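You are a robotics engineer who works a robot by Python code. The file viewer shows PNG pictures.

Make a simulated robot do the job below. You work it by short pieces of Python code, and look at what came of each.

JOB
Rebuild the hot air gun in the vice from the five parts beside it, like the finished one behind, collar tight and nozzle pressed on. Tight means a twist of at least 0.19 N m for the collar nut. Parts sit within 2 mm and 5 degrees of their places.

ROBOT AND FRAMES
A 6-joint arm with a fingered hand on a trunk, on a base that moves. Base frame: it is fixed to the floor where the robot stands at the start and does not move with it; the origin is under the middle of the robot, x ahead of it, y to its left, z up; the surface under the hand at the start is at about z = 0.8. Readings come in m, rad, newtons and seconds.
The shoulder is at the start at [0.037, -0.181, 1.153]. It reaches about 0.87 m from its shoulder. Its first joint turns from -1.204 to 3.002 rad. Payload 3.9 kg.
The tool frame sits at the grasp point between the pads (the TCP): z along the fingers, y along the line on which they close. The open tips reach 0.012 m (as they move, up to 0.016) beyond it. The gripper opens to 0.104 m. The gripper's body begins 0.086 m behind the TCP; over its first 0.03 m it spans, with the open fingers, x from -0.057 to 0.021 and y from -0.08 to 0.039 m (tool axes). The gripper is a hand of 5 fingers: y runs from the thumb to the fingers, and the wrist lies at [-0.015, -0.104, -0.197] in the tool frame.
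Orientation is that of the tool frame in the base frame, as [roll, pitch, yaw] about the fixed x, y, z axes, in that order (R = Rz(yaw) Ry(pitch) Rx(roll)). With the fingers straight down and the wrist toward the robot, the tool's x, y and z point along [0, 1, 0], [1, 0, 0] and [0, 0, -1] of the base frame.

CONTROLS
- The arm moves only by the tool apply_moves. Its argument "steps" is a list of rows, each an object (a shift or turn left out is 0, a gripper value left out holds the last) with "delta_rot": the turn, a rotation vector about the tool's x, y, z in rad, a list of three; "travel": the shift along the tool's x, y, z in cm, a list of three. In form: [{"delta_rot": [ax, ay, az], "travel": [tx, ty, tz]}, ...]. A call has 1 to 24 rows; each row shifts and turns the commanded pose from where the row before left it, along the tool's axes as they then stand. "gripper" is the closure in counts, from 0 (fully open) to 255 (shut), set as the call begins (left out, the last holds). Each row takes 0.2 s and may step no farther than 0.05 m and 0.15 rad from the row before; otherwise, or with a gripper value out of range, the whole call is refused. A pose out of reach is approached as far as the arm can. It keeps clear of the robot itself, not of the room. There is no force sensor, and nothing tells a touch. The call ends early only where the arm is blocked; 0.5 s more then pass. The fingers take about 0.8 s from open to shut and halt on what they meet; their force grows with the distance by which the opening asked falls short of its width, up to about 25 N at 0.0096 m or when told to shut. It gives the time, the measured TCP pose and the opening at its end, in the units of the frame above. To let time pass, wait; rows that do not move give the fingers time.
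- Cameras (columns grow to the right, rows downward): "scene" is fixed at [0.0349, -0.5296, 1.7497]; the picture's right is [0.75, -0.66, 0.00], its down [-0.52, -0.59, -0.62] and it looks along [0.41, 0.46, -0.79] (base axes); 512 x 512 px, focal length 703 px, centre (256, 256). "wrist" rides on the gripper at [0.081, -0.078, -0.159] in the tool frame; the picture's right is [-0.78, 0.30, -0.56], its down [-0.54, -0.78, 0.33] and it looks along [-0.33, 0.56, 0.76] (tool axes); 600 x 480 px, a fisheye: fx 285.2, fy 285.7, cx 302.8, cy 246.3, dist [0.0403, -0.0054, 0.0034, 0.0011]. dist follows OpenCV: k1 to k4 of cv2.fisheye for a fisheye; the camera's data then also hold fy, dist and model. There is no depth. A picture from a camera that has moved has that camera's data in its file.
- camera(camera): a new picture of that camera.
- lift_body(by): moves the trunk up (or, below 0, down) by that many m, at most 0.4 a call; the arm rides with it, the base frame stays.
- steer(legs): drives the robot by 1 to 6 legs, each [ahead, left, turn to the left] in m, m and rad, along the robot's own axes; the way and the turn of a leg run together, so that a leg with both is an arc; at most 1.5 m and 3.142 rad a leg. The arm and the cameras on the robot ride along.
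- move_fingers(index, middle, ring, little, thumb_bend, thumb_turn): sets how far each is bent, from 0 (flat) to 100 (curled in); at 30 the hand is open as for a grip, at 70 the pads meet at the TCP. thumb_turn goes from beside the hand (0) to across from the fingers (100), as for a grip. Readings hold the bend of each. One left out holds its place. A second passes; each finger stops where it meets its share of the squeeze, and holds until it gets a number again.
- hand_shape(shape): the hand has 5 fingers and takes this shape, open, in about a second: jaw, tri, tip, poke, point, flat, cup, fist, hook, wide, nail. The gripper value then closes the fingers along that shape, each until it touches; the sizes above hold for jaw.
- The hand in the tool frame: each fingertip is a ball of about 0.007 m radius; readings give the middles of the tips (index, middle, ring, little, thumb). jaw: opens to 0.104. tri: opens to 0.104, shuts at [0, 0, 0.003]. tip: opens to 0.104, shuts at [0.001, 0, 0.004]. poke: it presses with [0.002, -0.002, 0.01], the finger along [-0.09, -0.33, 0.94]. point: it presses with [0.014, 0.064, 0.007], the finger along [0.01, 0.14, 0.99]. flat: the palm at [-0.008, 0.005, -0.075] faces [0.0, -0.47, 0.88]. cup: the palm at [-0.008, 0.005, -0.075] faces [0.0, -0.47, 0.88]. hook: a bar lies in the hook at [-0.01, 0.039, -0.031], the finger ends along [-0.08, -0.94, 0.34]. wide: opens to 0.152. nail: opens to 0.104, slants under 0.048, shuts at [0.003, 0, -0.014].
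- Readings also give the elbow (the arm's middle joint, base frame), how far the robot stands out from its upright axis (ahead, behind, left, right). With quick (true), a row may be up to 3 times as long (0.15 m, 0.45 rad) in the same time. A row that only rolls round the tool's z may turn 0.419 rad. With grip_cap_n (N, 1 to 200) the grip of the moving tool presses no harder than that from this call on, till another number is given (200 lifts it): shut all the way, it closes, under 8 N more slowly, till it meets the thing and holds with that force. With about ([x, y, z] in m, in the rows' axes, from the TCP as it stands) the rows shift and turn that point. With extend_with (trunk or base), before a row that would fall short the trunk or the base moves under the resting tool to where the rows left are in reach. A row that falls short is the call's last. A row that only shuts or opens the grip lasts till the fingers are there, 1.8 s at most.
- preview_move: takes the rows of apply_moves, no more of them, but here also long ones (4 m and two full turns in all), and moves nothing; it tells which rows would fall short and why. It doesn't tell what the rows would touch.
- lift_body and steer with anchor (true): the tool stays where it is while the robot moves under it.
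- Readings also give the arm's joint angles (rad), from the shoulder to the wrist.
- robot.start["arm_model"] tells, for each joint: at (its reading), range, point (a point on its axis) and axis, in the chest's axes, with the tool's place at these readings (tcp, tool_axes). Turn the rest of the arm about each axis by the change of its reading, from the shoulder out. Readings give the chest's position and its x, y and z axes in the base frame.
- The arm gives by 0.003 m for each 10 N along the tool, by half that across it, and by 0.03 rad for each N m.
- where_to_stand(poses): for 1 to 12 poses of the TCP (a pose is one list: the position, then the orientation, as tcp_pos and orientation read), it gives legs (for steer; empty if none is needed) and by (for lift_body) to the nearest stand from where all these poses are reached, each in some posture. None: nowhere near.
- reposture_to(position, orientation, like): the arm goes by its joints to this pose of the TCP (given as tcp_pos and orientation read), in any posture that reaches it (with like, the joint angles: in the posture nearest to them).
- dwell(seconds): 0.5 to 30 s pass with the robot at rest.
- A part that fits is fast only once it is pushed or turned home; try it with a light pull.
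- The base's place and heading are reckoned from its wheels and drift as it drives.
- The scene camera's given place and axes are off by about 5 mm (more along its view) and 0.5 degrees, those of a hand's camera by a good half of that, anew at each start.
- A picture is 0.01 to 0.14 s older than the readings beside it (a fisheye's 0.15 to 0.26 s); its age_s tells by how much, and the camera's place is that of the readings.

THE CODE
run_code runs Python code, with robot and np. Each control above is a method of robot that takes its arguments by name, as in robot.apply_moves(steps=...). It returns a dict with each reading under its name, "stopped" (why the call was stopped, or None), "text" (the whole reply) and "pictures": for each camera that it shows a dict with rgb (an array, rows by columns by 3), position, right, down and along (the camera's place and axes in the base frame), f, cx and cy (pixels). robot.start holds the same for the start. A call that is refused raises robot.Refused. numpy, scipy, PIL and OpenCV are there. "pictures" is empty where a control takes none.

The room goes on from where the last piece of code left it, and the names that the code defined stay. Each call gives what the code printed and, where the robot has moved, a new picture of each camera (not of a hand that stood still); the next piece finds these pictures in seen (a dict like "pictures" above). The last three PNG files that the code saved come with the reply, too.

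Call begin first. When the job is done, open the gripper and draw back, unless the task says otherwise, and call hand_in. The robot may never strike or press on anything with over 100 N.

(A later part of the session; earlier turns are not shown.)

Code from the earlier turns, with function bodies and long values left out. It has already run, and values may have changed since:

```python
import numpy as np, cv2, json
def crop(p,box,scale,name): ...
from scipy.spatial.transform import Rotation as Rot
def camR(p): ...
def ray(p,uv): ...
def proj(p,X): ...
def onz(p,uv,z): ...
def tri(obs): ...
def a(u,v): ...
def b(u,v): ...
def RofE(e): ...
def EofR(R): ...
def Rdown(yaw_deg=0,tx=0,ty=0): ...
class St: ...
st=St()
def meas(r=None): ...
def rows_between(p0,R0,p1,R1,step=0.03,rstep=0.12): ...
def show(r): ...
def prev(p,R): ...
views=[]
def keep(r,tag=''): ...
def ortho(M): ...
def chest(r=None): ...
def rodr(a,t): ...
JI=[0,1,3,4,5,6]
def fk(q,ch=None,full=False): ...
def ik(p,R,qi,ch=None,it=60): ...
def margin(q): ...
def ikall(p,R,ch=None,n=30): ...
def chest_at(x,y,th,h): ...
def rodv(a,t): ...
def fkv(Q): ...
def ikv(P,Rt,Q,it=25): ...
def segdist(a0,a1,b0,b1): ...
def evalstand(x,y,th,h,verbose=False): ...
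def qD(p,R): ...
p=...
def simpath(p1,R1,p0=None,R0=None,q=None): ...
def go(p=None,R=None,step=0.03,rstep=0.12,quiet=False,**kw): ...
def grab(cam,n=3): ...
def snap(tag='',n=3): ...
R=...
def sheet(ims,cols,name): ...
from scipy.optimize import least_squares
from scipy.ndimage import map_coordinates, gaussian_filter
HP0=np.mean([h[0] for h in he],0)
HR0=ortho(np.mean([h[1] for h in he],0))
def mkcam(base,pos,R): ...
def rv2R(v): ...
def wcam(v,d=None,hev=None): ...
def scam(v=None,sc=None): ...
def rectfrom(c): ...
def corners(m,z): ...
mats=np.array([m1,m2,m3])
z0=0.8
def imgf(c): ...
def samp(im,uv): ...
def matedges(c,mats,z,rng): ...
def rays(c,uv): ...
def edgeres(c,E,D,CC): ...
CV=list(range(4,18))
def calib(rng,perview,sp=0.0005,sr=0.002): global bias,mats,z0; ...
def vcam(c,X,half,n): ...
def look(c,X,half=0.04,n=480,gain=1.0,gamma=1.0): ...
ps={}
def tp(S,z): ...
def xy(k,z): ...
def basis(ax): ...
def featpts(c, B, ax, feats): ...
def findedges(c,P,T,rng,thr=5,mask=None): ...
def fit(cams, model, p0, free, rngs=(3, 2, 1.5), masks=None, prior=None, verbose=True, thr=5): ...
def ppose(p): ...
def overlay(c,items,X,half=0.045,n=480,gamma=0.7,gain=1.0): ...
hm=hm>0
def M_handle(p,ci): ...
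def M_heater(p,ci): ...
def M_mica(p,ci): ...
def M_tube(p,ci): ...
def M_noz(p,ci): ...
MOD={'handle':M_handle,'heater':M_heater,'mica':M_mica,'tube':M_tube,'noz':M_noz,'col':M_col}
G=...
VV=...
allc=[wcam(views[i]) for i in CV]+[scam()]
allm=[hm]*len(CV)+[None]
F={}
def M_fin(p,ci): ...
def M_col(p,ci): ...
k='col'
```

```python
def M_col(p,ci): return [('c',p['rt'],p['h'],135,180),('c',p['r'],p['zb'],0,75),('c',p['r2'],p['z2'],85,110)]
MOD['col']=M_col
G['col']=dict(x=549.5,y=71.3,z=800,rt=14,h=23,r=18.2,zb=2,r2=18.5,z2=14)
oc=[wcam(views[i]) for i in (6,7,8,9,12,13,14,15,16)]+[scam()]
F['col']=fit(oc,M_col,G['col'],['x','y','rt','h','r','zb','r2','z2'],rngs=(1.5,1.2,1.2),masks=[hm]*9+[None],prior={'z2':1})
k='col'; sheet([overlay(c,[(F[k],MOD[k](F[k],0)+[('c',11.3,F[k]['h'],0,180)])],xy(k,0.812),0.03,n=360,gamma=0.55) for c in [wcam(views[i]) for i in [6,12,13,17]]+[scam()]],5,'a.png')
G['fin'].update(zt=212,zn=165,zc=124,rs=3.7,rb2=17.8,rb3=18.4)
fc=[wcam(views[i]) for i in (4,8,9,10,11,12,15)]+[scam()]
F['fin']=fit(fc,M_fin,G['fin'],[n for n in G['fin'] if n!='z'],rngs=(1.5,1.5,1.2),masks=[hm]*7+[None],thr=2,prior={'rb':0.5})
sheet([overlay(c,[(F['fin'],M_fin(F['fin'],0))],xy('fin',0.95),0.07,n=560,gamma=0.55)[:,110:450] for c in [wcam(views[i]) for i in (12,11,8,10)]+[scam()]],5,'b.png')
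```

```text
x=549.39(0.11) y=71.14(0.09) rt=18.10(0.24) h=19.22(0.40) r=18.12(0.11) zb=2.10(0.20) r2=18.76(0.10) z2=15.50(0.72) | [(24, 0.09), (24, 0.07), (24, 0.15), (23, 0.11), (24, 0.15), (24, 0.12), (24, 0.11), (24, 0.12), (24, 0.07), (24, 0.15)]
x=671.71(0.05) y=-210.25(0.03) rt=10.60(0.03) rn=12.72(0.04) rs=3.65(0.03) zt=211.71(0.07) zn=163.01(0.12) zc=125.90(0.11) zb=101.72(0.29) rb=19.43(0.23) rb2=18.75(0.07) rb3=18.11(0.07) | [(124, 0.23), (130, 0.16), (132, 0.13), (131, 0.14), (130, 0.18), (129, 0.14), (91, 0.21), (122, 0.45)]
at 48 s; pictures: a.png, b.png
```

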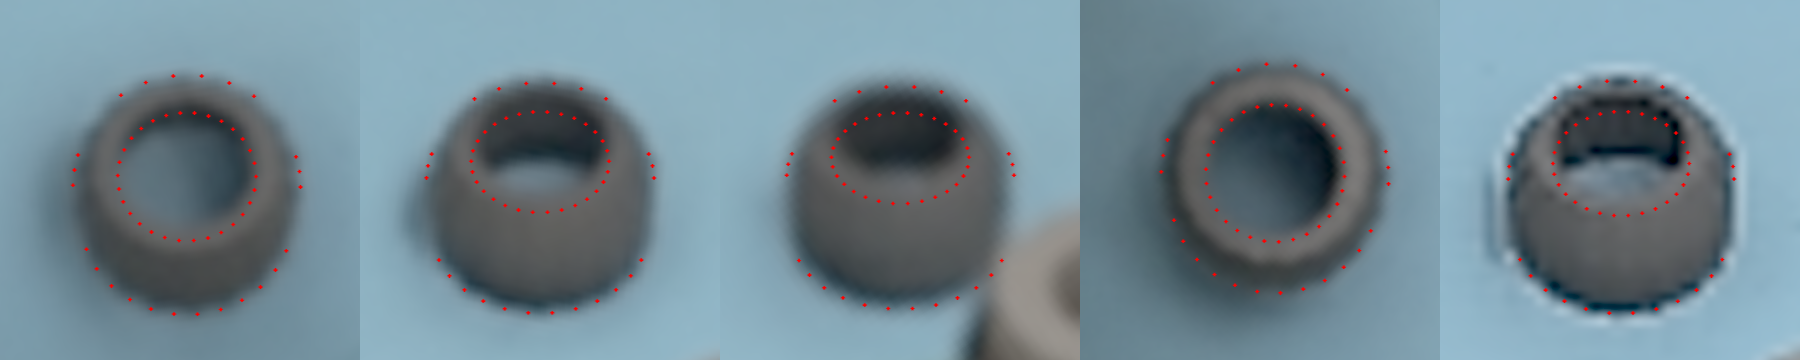

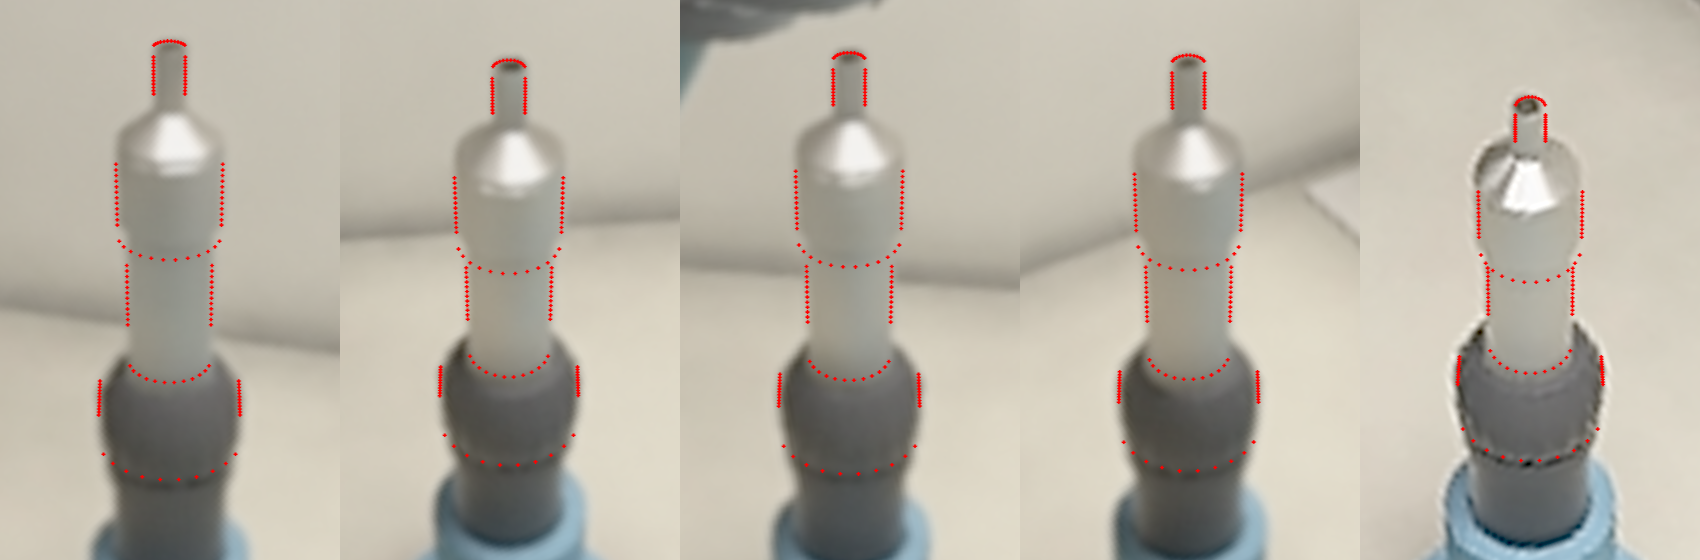

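```python
go([0.52,-0.06,1.03],Rdown(0))
def grip(g,n=1,**kw):
    r=robot.apply_moves(steps=[{'travel':[0,0,0]}]*n,gripper=int(g),**kw); st.last=r; return r
def tips(r=None):
    r=r or st.last; return np.array(r['fingertips'])*1000
HS={};ims=[]
for sh in ('tri','tip','jaw'):
    r=robot.hand_shape(shape=sh); st.last=r; print(sh,r['opening'],r['bend'])
    for g in (0,100,150,180,200,220,255):
        r=grip(g); HS[sh,g]=r; print(g,r['opening'],r['bend'],np.round(tips(),1).tolist())
        if g in(0,200):
            i=snap(sh+str(g)); ims+= [look(wcam(views[i]),st.p,0.07,400,gamma=0.6)['rgb'],look(scam(views[i]),st.p,0.07,400,gamma=0.6)['rgb']]
    grip(0)
sheet(ims,4,'a.png')
```

```text
t 48.9 p [ 0.5197 -0.0546  1.0303] err_mm [-0.3  5.4  0.3] rot_err [0.001  0.0006 0.0002] open 0.1036 stop None
tri 0.1023 [31.0, 30.0, 93.0, 93.0, 30.0, 97.0]
0 0.1023 [31.0, 30.0, 95.0, 96.0, 30.0, 97.0] [[8.6, 57.8, 2.4], [-8.4, 59.0, 3.4], [-26.0, -6.7, -55.1], [-36.2, -8.9, -61.4], [-0.2, -59.4, 2.2]]
100 0.0626 [46.0, 46.0, 95.0, 96.0, 46.0, 99.0] [[9.1, 37.1, 4.5], [-9.6, 39.7, 3.6], [-26.0, -6.7, -55.1], [-35.7, -7.9, -62.1], [-0.1, -39.4, 2.9]]
150 0.0427 [53.0, 54.0, 95.0, 96.0, 54.0, 100.0] [[9.2, 28.7, 4.3], [-8.6, 28.6, 4.0], [-26.0, -6.7, -55.1], [-35.7, -7.9, -62.1], [-0.1, -29.2, 3.1]]
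180 0.028 [58.0, 58.0, 95.0, 96.0, 59.0, 100.0] [[8.3, 21.3, 3.9], [-9.0, 21.3, 3.8], [-25.3, -6.8, -55.9], [-35.7, -7.9, -62.1], [0.1, -21.8, 3.0]]
200 0.0234 [61.0, 62.0, 95.0, 96.0, 61.0, 100.0] [[9.5, 17.5, 3.9], [-9.3, 18.3, 3.7], [-24.4, -7.4, -54.9], [-35.7, -7.9, -62.1], [-0.1, -18.7, 3.4]]
220 0.0134 [65.0, 64.0, 95.0, 96.0, 65.0, 100.0] [[8.2, 14.0, 4.4], [-9.4, 13.9, 4.2], [-24.4, -7.4, -54.9], [-35.9, -8.7, -61.0], [0.3, -15.3, 3.5]]
255 0.0002 [71.0, 71.0, 96.0, 97.0, 70.0, 100.0] [[8.3, 5.0, 3.9], [-7.7, 3.1, 4.2], [-24.2, -7.5, -57.4], [-35.8, -8.5, -63.7], [1.0, -2.6, 2.2]]
tip 0.0905 [31.0, 90.0, 95.0, 96.0, 34.0, 97.0]
0 0.0911 [31.0, 93.0, 95.0, 96.0, 34.0, 97.0] [[-0.5, 58.1, 1.8], [-8.9, -4.2, -47.1], [-24.6, -6.3, -54.6], [-35.9, -8.0, -61.5], [-0.5, -58.9, 1.4]]
100 0.0621 [46.0, 93.0, 95.0, 96.0, 45.0, 100.0] [[-0.1, 38.4, 3.7], [-7.9, -3.6, -47.3], [-24.6, -6.3, -54.6], [-35.9, -8.0, -61.5], [0.3, -39.2, 2.7]]
150 0.0405 [53.0, 93.0, 95.0, 96.0, 55.0, 100.0] [[-0.2, 29.3, 4.6], [-8.7, -3.7, -46.8], [-24.6, -6.3, -54.6], [-36.1, -8.5, -61.1], [0.2, -29.5, 3.1]]
180 0.0294 [57.0, 93.0, 95.0, 96.0, 59.0, 100.0] [[0.4, 23.2, 3.0], [-8.7, -3.7, -46.8], [-24.2, -7.2, -56.3], [-36.6, -8.1, -62.5], [0.0, -23.5, 2.8]]
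200 0.0209 [60.0, 93.0, 95.0, 96.0, 61.0, 100.0] [[0.4, 17.8, 4.6], [-8.7, -3.7, -46.8], [-24.7, -7.2, -55.2], [-36.3, -8.2, -61.1], [-0.2, -19.6, 3.4]]
220 0.0148 [71.0, 95.0, 97.0, 98.0, 65.0, 100.0] [[2.1, 4.3, 1.2], [-8.8, -4.8, -49.4], [-25.5, -7.6, -57.5], [-36.0, -8.0, -63.8], [1.5, -8.3, -0.7]]
255 0.0001 [70.0, 95.0, 97.0, 98.0, 70.0, 100.0] [[2.8, 0.9, 2.6], [-8.8, -4.8, -49.4], [-24.0, -6.8, -58.1], [-36.0, -8.0, -63.8], [-1.7, -6.8, 2.6]]
jaw 0.0971 [31.0, 32.0, 36.0, 44.0, 30.0, 98.0]
0 0.0984 [31.0, 30.0, 30.0, 34.0, 33.0, 97.0] [[6.6, 58.1, 4.2], [-10.8, 59.2, 4.2], [-26.5, 60.3, 0.4], [-42.7, 54.0, -18.1], [0.3, -59.9, 2.0]]
100 0.0638 [46.0, 45.0, 45.0, 47.0, 45.0, 100.0] [[6.4, 38.2, 3.4], [-10.9, 39.3, 4.1], [-27.1, 40.7, 0.0], [-40.8, 36.9, -10.7], [-0.2, -40.0, 3.5]]
150 0.0427 [54.0, 53.0, 53.0, 54.0, 53.0, 100.0] [[6.2, 28.2, 4.3], [-10.9, 29.5, 4.3], [-26.4, 28.2, 0.8], [-42.5, 30.3, -11.9], [0.3, -28.5, 2.7]]
180 0.0307 [59.0, 58.0, 58.0, 58.0, 58.0, 100.0] [[5.8, 21.7, 3.4], [-10.9, 23.1, 3.9], [-27.0, 23.0, 0.6], [-43.2, 25.4, -12.3], [0.4, -23.8, 3.0]]
200 0.024 [62.0, 61.0, 61.0, 61.0, 61.0, 100.0] [[6.0, 18.3, 4.3], [-10.8, 19.3, 3.9], [-27.1, 18.4, -0.3], [-42.8, 20.4, -12.1], [0.5, -17.5, 2.3]]
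220 0.0156 [70.0, 68.0, 64.0, 64.0, 65.0, 100.0] [[5.9, 10.4, 1.7], [-10.9, 11.5, 2.7], [-26.5, 14.8, 0.4], [-43.8, 16.3, -12.3], [1.0, -6.8, -0.3]]
255 0.0 [70.0, 71.0, 71.0, 71.0, 70.0, 100.0] [[5.8, 5.6, 4.3], [-11.5, 3.5, 2.6], [-27.1, 3.8, 0.0], [-42.2, 6.1, -12.2], [-0.7, -1.3, 1.8]]
at 90 s; pictures: scene, wrist, a.png
```

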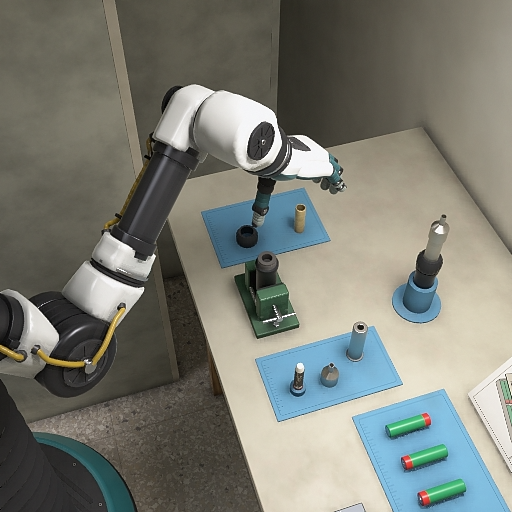

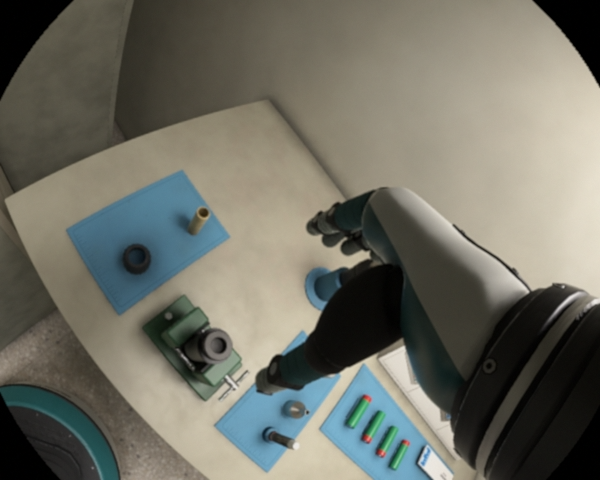

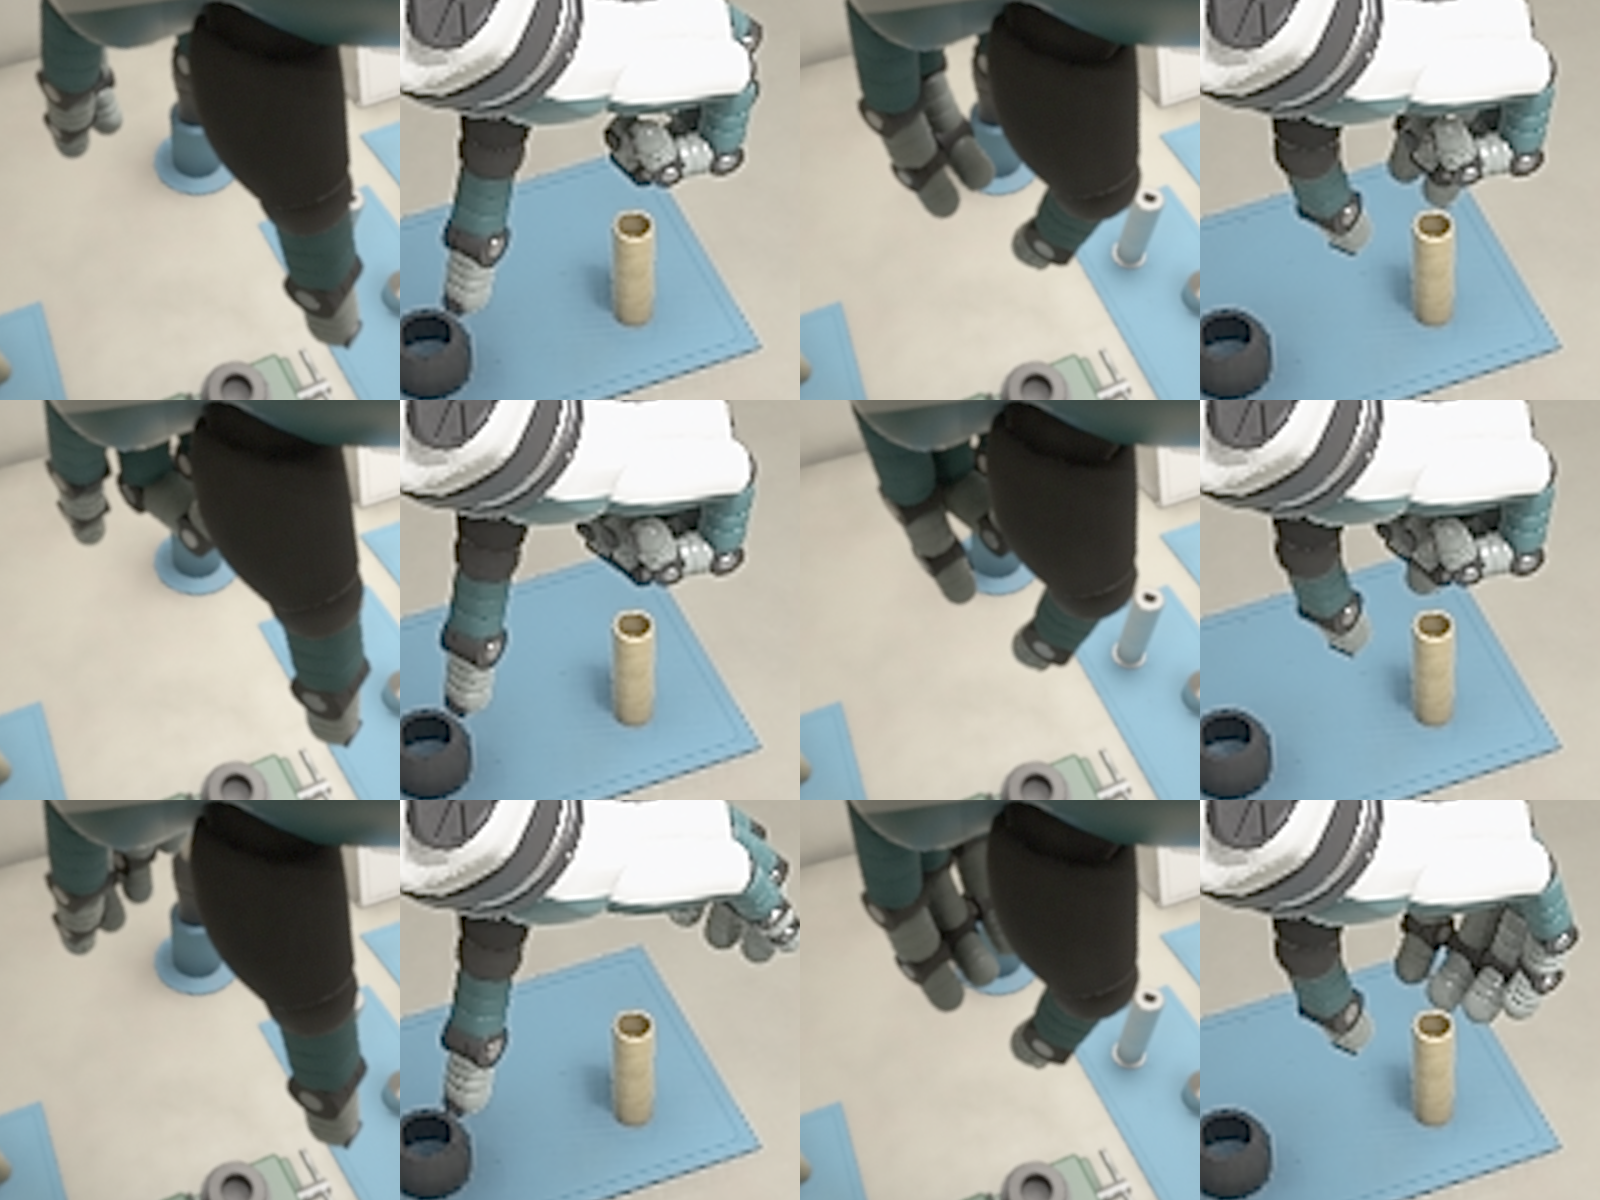

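```python
r=robot.hand_shape(shape='tri'); st.last=r; show(r)
def prior_pose(v):
    Rg=ortho(camR(v['W']))@HR0.T; pg=v['W']['position']-Rg@HP0
    return np.r_[(pg-v['p'])/2,Rot.from_matrix(Rg@v['R'].T).as_rotvec()*0.6]
def locate(i,verbose=False):
    v=views[i]; d0=prior_pose(v); d=d0.copy(); CC=np.array([corners(m,z0) for m in mats])
    for rng in (3,2):
        E=matedges(wcam(v,d),mats,z0,rng); D=rays(v['W'],E[:,2:])
        f=lambda x: np.r_[(edgeres(wcam(v,x),E,D,CC)-bias[0])/0.3,(x-d0)/np.array([.0006]*3+[.0015]*3)]
        o=least_squares(f,d,loss='soft_l1',f_scale=1.5,x_scale='jac'); d=o.x
    v['d']=d
    if verbose: print('locate',i,len(E),'res',round(float(np.median(np.abs(f(d)[:-6]))*0.3),2),'d',d*1000)
    return tpose(i)
def tpose(i):
    v=views[i]; d=v.get('d',np.zeros(6)); return v['p']+d[:3],rv2R(d[3:])@v['R']
def where(tag='',n=3,pr=True):
    i=snap(tag,n); p,R=locate(i)
    if pr: print('view',i,'true',np.round(p*1000,2),'-cmd',np.round((p-st.p)*1000,2),'rot',np.round(Rot.from_matrix(R@st.R.T).as_rotvec()*1000,1),'read-true',np.round(-views[i]['d'][:3]*1000,2))
    return i
where()
for d in ([0.5,0,0],[0.5,0,0],[-0.5,0,0],[-0.5,0,0],[0,0.5,0],[0,0.5,0],[0,-1,0],[0,0,-2],[0,0,-5],[0,0,-10],[0,0,17]):
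    go(st.p+np.array(d)/1000,quiet=True); print(d,end=' '); where()
```

```text
t 90.8 p [ 0.5197 -0.0572  1.0307] err_mm [-0.3  2.8  0.7] rot_err [ 0.001   0.0006 -0.0008] open 0.0967 stop None
view 24 true [ 520.25  -55.53 1030.55] -cmd [0.25 4.47 0.55] rot [ 2.4 -1.7 -0.4] read-true [-0.45 -1.57  0.05]
[0.5, 0, 0] view 25 true [ 520.2   -57.01 1030.83] -cmd [-0.3   2.99  0.83] rot [ 2.3 -1.1 -0.6] read-true [-0.8  -1.19 -0.43]
[0.5, 0, 0] view 26 true [ 520.53  -58.02 1030.1 ] -cmd [-0.47  1.98  0.1 ] rot [ 2.  -1.1 -0.7] read-true [-0.43 -0.18 -0.5 ]
[-0.5, 0, 0] view 27 true [ 520.51  -58.01 1030.12] -cmd [0.01 1.99 0.12] rot [ 2.2 -1.3 -0.6] read-true [-0.41 -0.19 -0.42]
[-0.5, 0, 0] view 28 true [ 520.5   -58.   1030.14] -cmd [0.5  2.   0.14] rot [ 2.1 -1.4 -0.6] read-true [-0.4  -0.2  -0.44]
[0, 0.5, 0] view 29 true [ 520.45  -58.02 1030.13] -cmd [0.45 1.48 0.13] rot [ 2.2 -1.5 -0.5] read-true [-0.35 -0.18 -0.43]
[0, 0.5, 0] view 30 true [ 520.53  -58.02 1030.13] -cmd [0.53 0.98 0.13] rot [ 2.2 -1.3 -0.6] read-true [-0.43 -0.18 -0.43]
[0, -1, 0] view 31 true [ 520.47  -58.99 1030.21] -cmd [0.47 1.01 0.21] rot [ 2.1 -0.7 -0.8] read-true [ 0.23  0.39 -0.61]
[0, 0, -2] view 32 true [ 519.98  -59.33 1027.73] -cmd [-0.02  0.67 -0.27] rot [ 2.3 -0.9 -0.6] read-true [ 0.72  0.23 -0.53]
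[0, 0, -5] view 33 true [ 520.63  -59.65 1022.03] -cmd [ 0.63  0.35 -0.97] rot [ 2.4 -0.1 -0.8] read-true [-0.03 -0.45 -0.53]
[0, 0, -10] view 34 true [ 520.1   -60.5  1011.81] -cmd [ 0.1  -0.5  -1.19] rot [ 2.4 -0.  -0.8] read-true [-0.1  -0.5  -0.71]
[0, 0, 17] view 35 true [ 522.01  -61.26 1028.86] -cmd [ 2.01 -1.26 -1.14] rot [ 2.4 -0.9 -0.7] read-true [0.09 0.46 0.64]
at 111 s; pictures: scene, wrist
```

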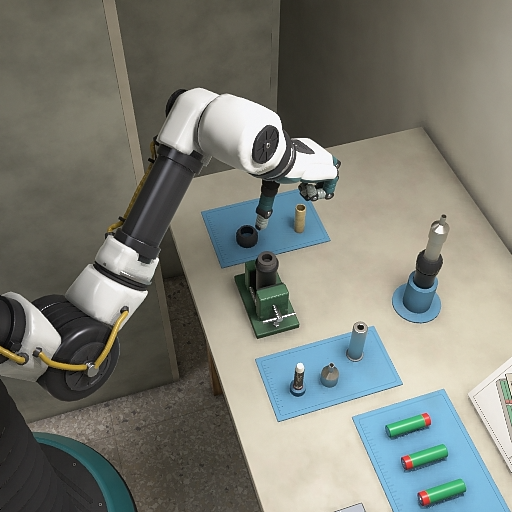

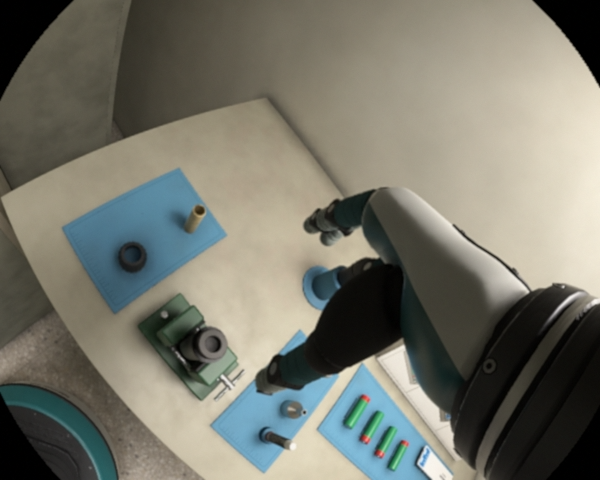

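```python
def where(tag='',n=2,pr=True):
    i=snap(tag,n); p,R=locate(i)
    if pr: print('view',i,'true',np.round(p*1000,2),'-cmd',np.round((p-st.p)*1000,2),'rot',np.round(Rot.from_matrix(R@st.R.T).as_rotvec()*1000,1),'q',np.array(st.last['joint angles'])[JI],'ch',st.last['chest position'])
    return i
def hold(n=3):
    st.last=robot.apply_moves(steps=[{'travel':[0,0,0]}]*n); return st.last
robot.dwell(seconds=3); where()
hold(5); where(); hold(1); where()
go([0.4865,-0.048,1.02],quiet=True); where(); hold(5); where(); hold(5); where()
for k in range(8):
    go(st.p+[0,0,-0.004],step=0.001,quiet=True); where()
```

```text
view 36 true [ 522.01  -61.28 1028.8 ] -cmd [ 2.01 -1.28 -1.2 ] rot [ 2.4 -0.7 -0.7] q [ 0.433  0.23   1.763  0.101 -1.559  0.213] ch [-0.1016, 0.1329, 1.3468]
view 37 true [ 522.01  -61.32 1028.8 ] -cmd [ 2.01 -1.32 -1.2 ] rot [ 2.6 -0.7 -0.6] q [ 0.433  0.23   1.763  0.101 -1.559  0.211] ch [-0.1016, 0.1329, 1.3468]
view 38 true [ 522.    -61.3  1028.82] -cmd [ 2.   -1.3  -1.18] rot [ 2.5 -0.7 -0.6] q [ 0.433  0.23   1.763  0.101 -1.559  0.213] ch [-0.1016, 0.1329, 1.3468]
view 39 true [ 487.07  -48.75 1019.72] -cmd [ 0.57 -0.75 -0.28] rot [ 1.9 -0.8 -0.9] q [ 0.335  0.19   1.892  0.058 -1.592  0.225] ch [-0.102, 0.133, 1.3468]
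view 40 true [ 487.04  -48.74 1019.58] -cmd [ 0.54 -0.74 -0.42] rot [ 2.1 -0.6 -0.7] q [ 0.335  0.19   1.892  0.058 -1.592  0.225] ch [-0.1019, 0.133, 1.3468]
view 41 true [ 487.07  -48.72 1019.57] -cmd [ 0.57 -0.72 -0.43] rot [ 2.1 -0.5 -0.7] q [ 0.335  0.19   1.892  0.058 -1.592  0.225] ch [-0.1019, 0.133, 1.3468]
view 42 true [ 486.54  -47.36 1015.77] -cmd [ 0.04  0.64 -0.23] rot [ 2.5 -0.7 -0.7] q [ 0.328  0.185  1.888  0.051 -1.581  0.223] ch [-0.1019, 0.133, 1.3468]
view 43 true [ 486.69  -47.83 1012.32] -cmd [0.19 0.17 0.32] rot [ 3.  -0.6 -0.5] q [ 0.323  0.185  1.883  0.051 -1.571  0.223] ch [-0.1019, 0.133, 1.3468]
view 44 true [ 486.36  -47.82 1007.55] -cmd [-0.14  0.18 -0.45] rot [ 2.9 -0.5 -0.8] q [ 0.314  0.183  1.876  0.049 -1.557  0.223] ch [-0.102, 0.133, 1.3468]
view 45 true [ 487.77  -47.66 1003.83] -cmd [ 1.27  0.34 -0.17] rot [ 3.1  0.3 -0.9] q [ 0.312  0.182  1.866  0.047 -1.543  0.223] ch [-0.102, 0.133, 1.3468]
view 46 true [487.44 -47.4  999.74] -cmd [ 0.94  0.6  -0.26] rot [ 2.8 -0.  -1. ] q [ 0.305  0.18   1.861  0.045 -1.532  0.223] ch [-0.102, 0.133, 1.3468]
view 47 true [487.29 -47.4  995.82] -cmd [ 0.79  0.6  -0.18] rot [ 2.9 -0.2 -1. ] q [ 0.3    0.178  1.855  0.044 -1.52   0.223] ch [-0.102, 0.133, 1.3468]
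view 48 true [487.04 -47.1  992.15] -cmd [0.54 0.9  0.15] rot [ 2.8  0.5 -1. ] q [ 0.293  0.176  1.85   0.042 -1.51   0.223] ch [-0.102, 0.133, 1.3468]
view 49 true [487.57 -47.1  987.25] -cmd [ 1.07  0.9  -0.75] rot [ 2.4 -0.3 -1.1] q [ 0.288  0.175  1.841  0.04  -1.494  0.223] ch [-0.102, 0.133, 1.3468]
at 144 s; pictures: scene, wrist
```

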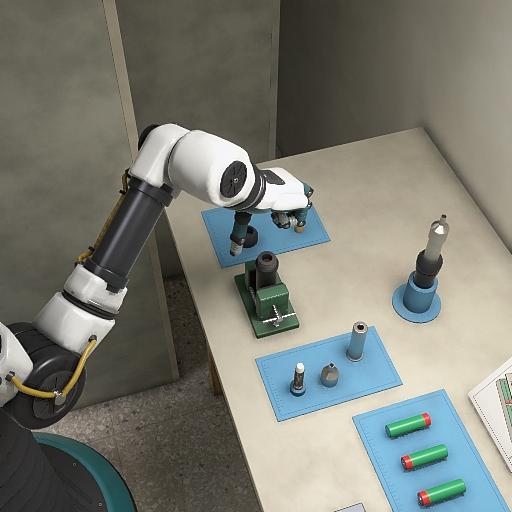

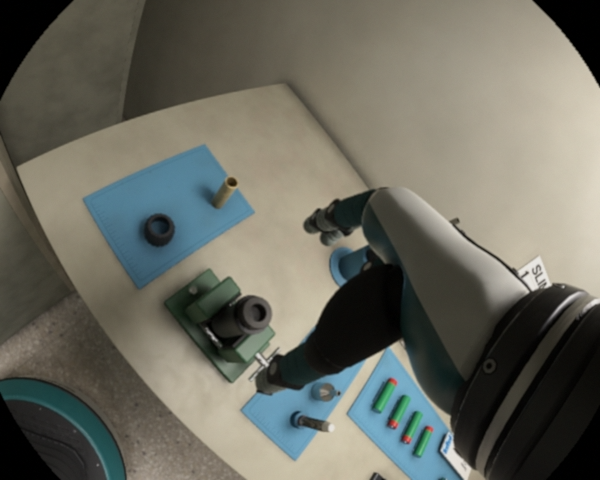

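```python
def drawtips(vc,i,which=(0,1,4)):
    p,R=tpose(i); im=vc['rgb']
    for k in which:
        X=p+R@np.array(views[i]['r']['fingertips'][k]); u,v=proj(vc,X); rr=0.007*vc['f']/np.linalg.norm(X-vc['position'])
        cv2.circle(im,(int(u*4),int(v*4)),int(rr*4),(0,255,0),1,cv2.LINE_AA,2)
    return im
ims=[]
for i in (22,23,19):
    locate(i); ims.append(drawtips(look(wcam(views[i]),views[i]['p'],0.07 if i==22 else 0.045,500,gamma=0.6),i,(0,1,2,3,4)))
for i in (22,23,19): ims.append(drawtips(look(scam(views[i]),views[i]['p'],0.07 if i==22 else 0.045,500,gamma=0.6),i,(0,1,2,3,4)))
sheet(ims,3,'a.png')
HX=np.array([F['handle']['x'],F['handle']['y'],F['handle']['z']])/1e3
go([0.4865,-0.048,1.02]); 
go([0.416,-0.197,0.96],Rdown(0)); grip(130); i=where()
```

```text
t 146.7 p [ 0.4856 -0.0456  1.0196] err_mm [-0.9  2.4 -0.4] rot_err [ 0.001   0.0006 -0.0008] open 0.0967 stop None
t 149.2 p [ 0.417  -0.1961  0.9617] err_mm [1.  0.9 1.7] rot_err [ 0.003  -0.0016 -0.0008] open 0.0967 stop None
view 50 true [ 418.47 -195.88  961.8 ] -cmd [2.47 1.12 1.8 ] rot [4.4 0.9 0.1] q [-0.236  0.927  2.002  0.522 -1.059  0.641] ch [-0.102, 0.1304, 1.3468]
at 151 s; pictures: scene, wrist, a.png
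```

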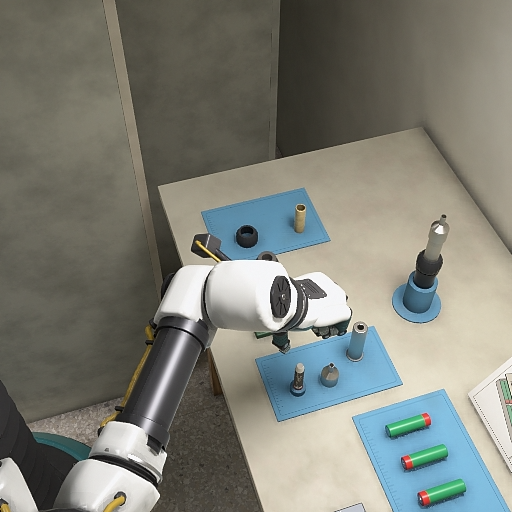

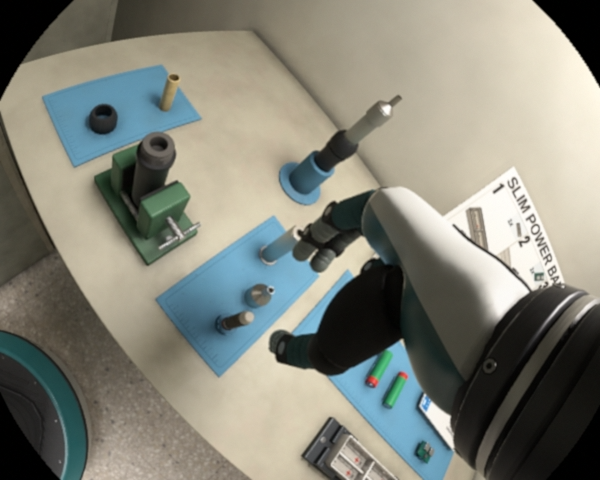

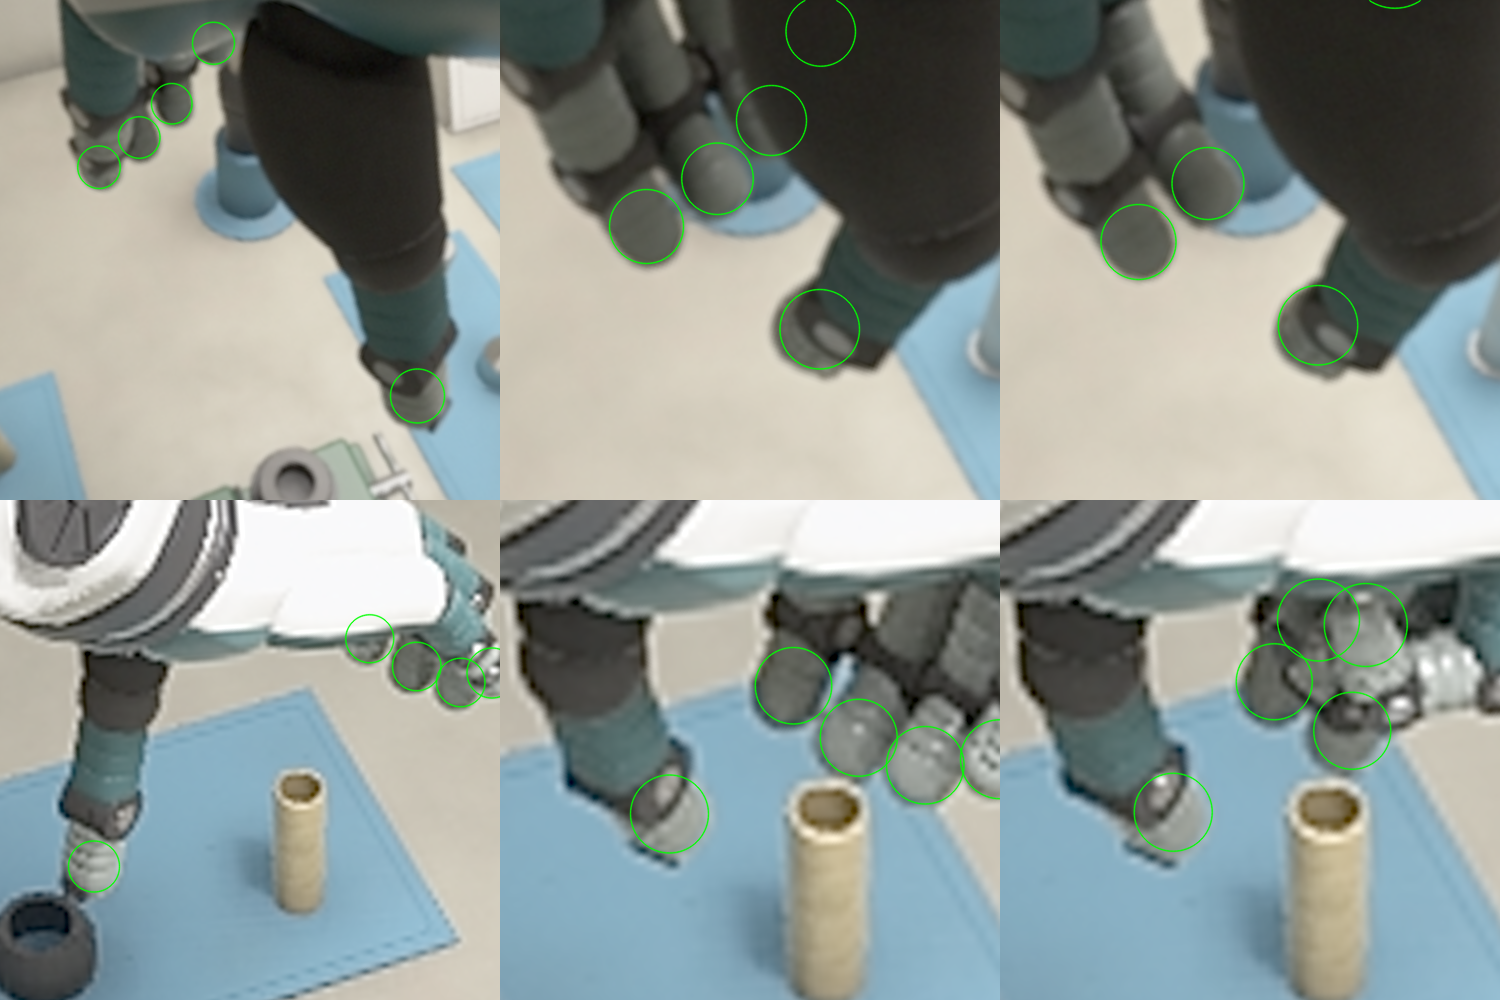

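```python
def servo(P,tol=0.0005,it=5,gain=0.8,ztol=0.001,i=None):
    for k in range(it):
        if i is None or k>0: i=where(pr=False)
        p,R=tpose(i); e=np.array(P)-p
        print('  servo',i,'err',np.round(e*1000,2))
        if np.linalg.norm(e[:2])<tol and abs(e[2])<ztol: break
        if k<it-1: go(st.p+gain*e,step=0.002,quiet=True)
    return i
def both(i,X,items=(),half=0.05,n=600,name='a.png',gamma=0.65,tipsw=False):
    ims=[]
    for c in (wcam(views[i]),scam(views[i])):
        im=overlay(c,items,X,half,n,gamma)
        if tipsw:
            vc=vcam(c,X,half,n); vc['rgb']=im; drawtips(vc,i)
        ims.append(im)
    if name: sheet(ims,2,name)
    return ims
grip(160)
hp=np.array([F['heater']['x'],F['heater']['y'],0])/1e3
go(hp+[-0.0018,0,0.895],step=0.01); i=servo(hp+[-0.0018,0,0.895],tol=0.001)
go(st.p+[0,0,-0.038],step=0.004); i=servo(hp+[-0.0018,0,0.857]); print(tips())
both(i,hp+[0,0,0.845],[(F['heater'],M_heater(F['heater'],0))],tipsw=True);
```

```text
t 154.2 p [ 0.4145 -0.1965  0.8949] err_mm [ 0.0852  0.6474 -0.1   ] rot_err [ 0.003  -0.0016 -0.0008] open 0.0374 stop None
  servo 51 err [-1.24 -0.86 -0.84]
  servo 52 err [-0.27 -0.77 -0.11]
t 158.0 p [ 0.4132 -0.1971  0.855 ] err_mm [-0.2223  0.7377 -1.3301] rot_err [ 0.001  -0.0016 -0.0008] open 0.0374 stop None
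  servo 53 err [1.04 0.17 0.12]
  servo 54 err [ 0.35  0.36 -0.49]
  servo 55 err [ 0.32  0.33 -0.57]
[[  8.   26.5   3.6]
 [ -8.7  26.1   3.4]
 [-24.9  -6.8 -55.6]
 [-36.4  -8.1 -61.9]
 [  0.2 -26.4   2.7]]
at 160 s; pictures: scene, wrist, a.png
```

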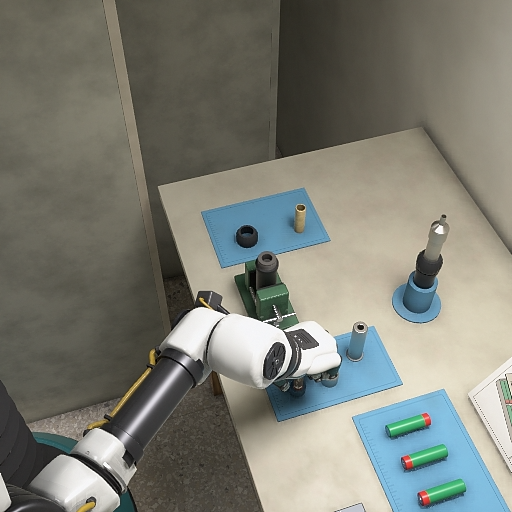

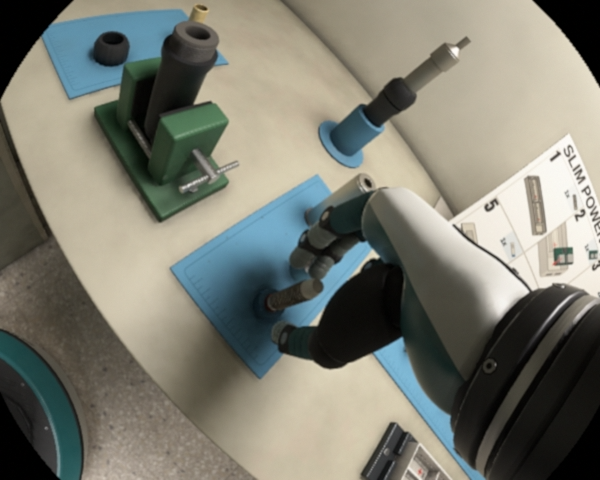

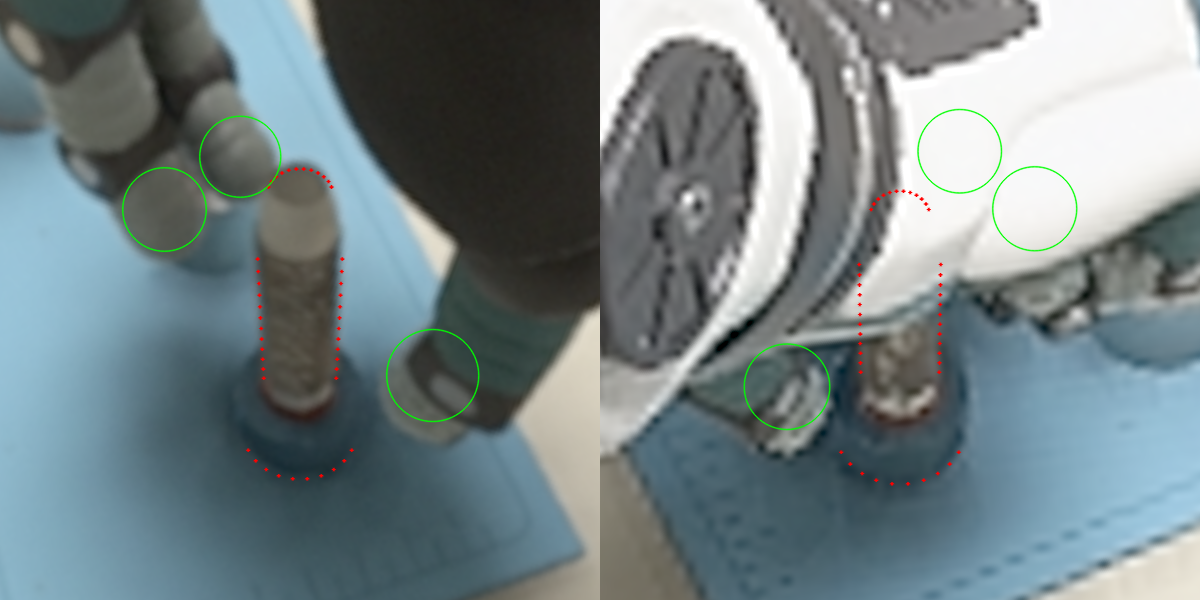

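```python
iH0=i
r=grip(195); print(r['opening'],tips()[[0,1,4]])
r=grip(255,grip_cap_n=6); print(r['opening'],r['bend'],tips()[[0,1,4]]); i=where(); print(st.last['opening'],tips()[[0,1,4]])
both(i,hp+[0,0,0.845],[(F['heater'],M_heater(F['heater'],0))],tipsw=True);
```

```text
0.0245 [[  8.1  17.8   3.8]
 [ -8.9  19.3   3.3]
 [  0.2 -19.2   3. ]]
0.0079 [68.0, 68.0, 96.0, 97.0, 66.0, 100.0] [[  9.1  10.3   3.7]
 [ -9.2   9.4   4.8]
 [ -0.6 -12.    3.6]]
view 56 true [ 414.25 -197.73  857.01] -cmd [-0.28 -0.32  0.97] rot [ 4.2  2.8 -0.5] q [-0.178  0.625  1.738  0.382 -0.918  0.387] ch [-0.1021, 0.1307, 1.3468]
0.008 [[  7.3  10.8   3.4]
 [ -9.2   9.4   4.8]
 [  0.5 -12.1   2.3]]
at 163 s; pictures: scene, wrist, a.png
```

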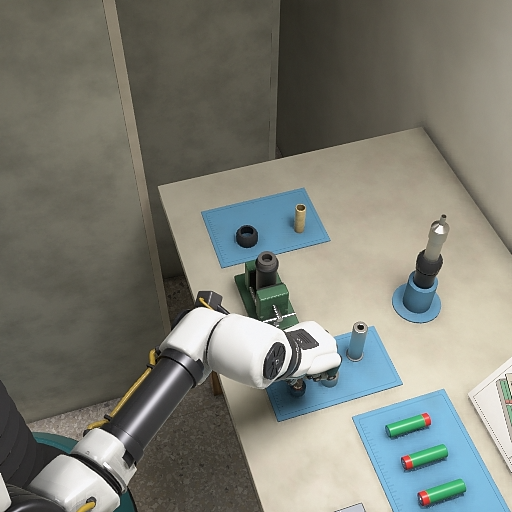

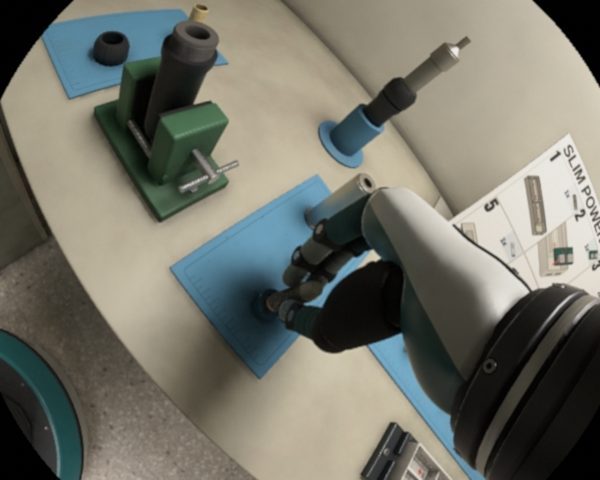

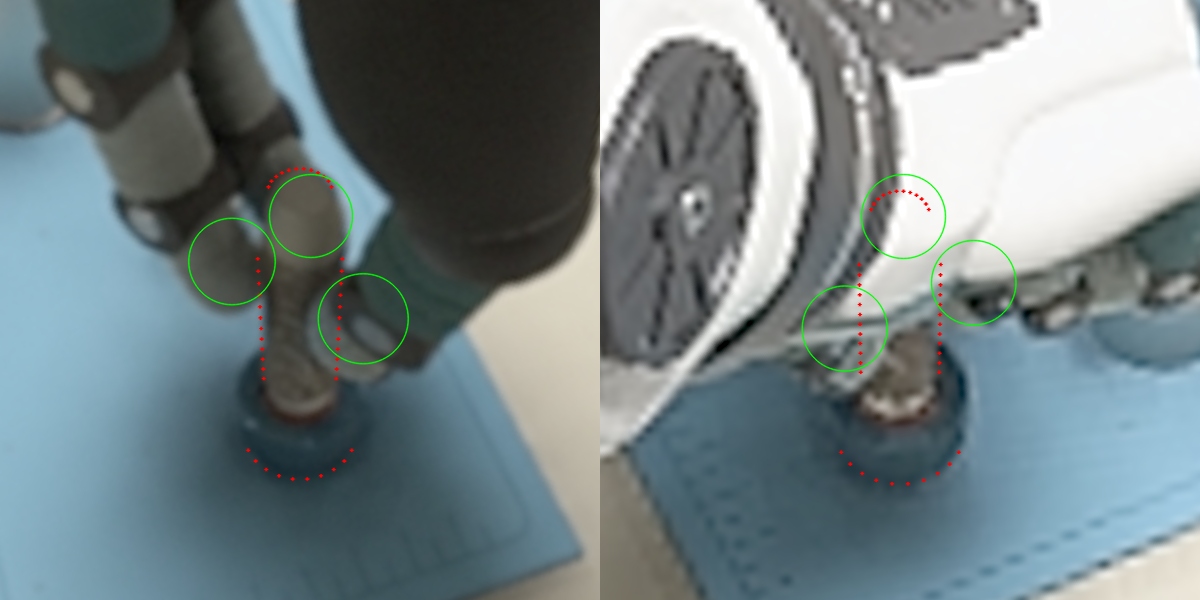

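```python
r=grip(255,grip_cap_n=10)
go(st.p+[0,0,0.008],step=0.002); i=where(); ims=both(i,hp+[0,0,0.845],half=0.05,n=500,name=None)
go(st.p+[0,0,0.022],step=0.004); i=where(); ims+=both(i,hp+[0,0,0.85],half=0.05,n=500,name=None); print(st.last['opening'],tips()[[0,1,4]])
sheet(ims,2,'a.png')
```

```text
t 165.3 p [ 0.4155 -0.1978  0.8631] err_mm [ 0.9652 -0.3906 -0.9411] rot_err [ 0.003  -0.0016 -0.0008] open 0.0063 stop None
view 57 true [ 416.06 -197.05  864.01] -cmd [ 1.53  0.36 -0.03] rot [ 4.3  2.9 -0.6] q [-0.175  0.637  1.754  0.389 -0.934  0.398] ch [-0.1021, 0.1307, 1.3468]
t 167.4 p [ 0.4129 -0.1974  0.8863] err_mm [-1.6348  0.0094  0.2589] rot_err [ 0.001   0.0006 -0.0008] open 0.006 stop None
view 58 true [ 414.62 -196.8   886.88] -cmd [0.09 0.61 0.84] rot [ 4.3  2.  -0.1] q [-0.197  0.695  1.826  0.41  -0.974  0.454] ch [-0.1021, 0.1306, 1.3468]
0.0061 [[  8.    9.3   4.1]
 [ -9.5   8.6   4.2]
 [  0.1 -11.9   3.1]]
at 168 s; pictures: scene, wrist, a.png
```

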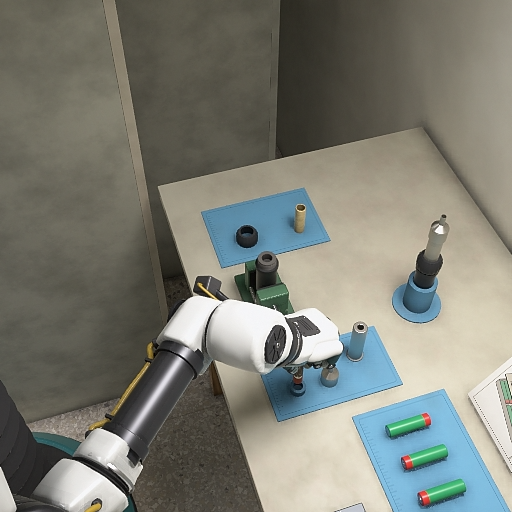

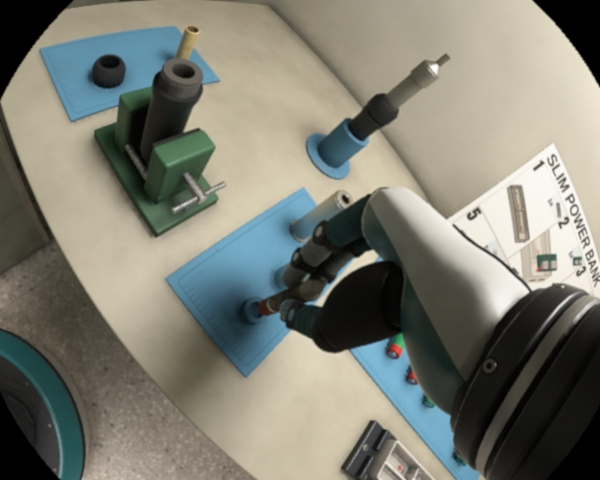

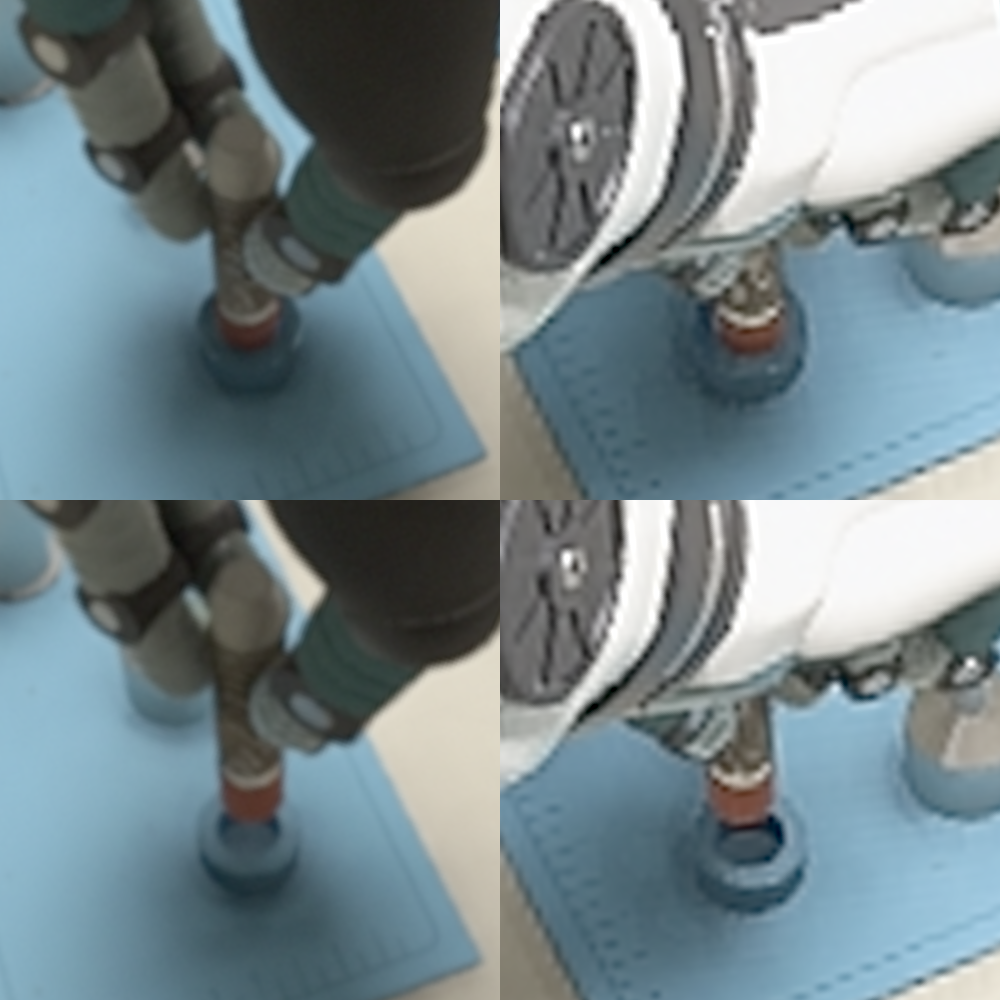

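```python
go([0.4145,-0.197,1.01],step=0.015); go([HX[0]-0.0018,HX[1],1.01],step=0.015); i=where(n=4)
p,R=tpose(i)
def M_heatH(p,ci): return [('s',p['r'],15,p['r'],32),('s',p['rp'],3,p['rp'],10),('c',p['rp'],p['zp'],0,75),('c',p['rb'],0,0,70)]+([('c',4.9,72,100,180),('s',6.5,60,6.5,66)] if ci==0 else [])
B=p+R@np.array([0,0.0018,0.056]); g=dict(x=B[0]*1e3,y=B[1]*1e3,z=B[2]*1e3,tx=0,ty=0,r=6.6,rp=7,zp=11,rb=6)
both(i,B+[0,0,0.02],[(g,M_heatH(g,0)),(F['handle'],M_handle(F['handle'],0))],half=0.055,n=800);
```

```text
Traceback (most recent call last):
  File "code27", line 2, in <module>
    go([0.4145,-0.197,1.01],step=0.015); go([HX[0]-0.0018,HX[1],1.01],step=0.015); i=where(n=4)
    ~~^^^^^^^^^^^^^^^^^^^^^^^^^^^^^^^^^
  File "code12", line 18, in go
    if 'would fall short' in pv and 'no row' not in pv: raise RuntimeError('preview: '+pv)
                                                        ^^^^^^^^^^^^^^^^^^^^^^^^^^^^^^^^^^
RuntimeError: preview: would fall short: row 9 (row 9: the arm can't take that pose from this posture; short by 0.004 m and 0.0 rad; another posture of the arm reaches the last pose; with extend_with the robot looks for a place from which the rows are in reach)
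fingertips at the last pose, as now bent (base frame): [[0.423, -0.189, 1.006], [0.423, -0.206, 1.006], [0.41, -0.222, 1.075], [0.409, -0.234, 1.08], [0.402, -0.197, 1.007]]
at 168 s; pictures: scene, wrist
```

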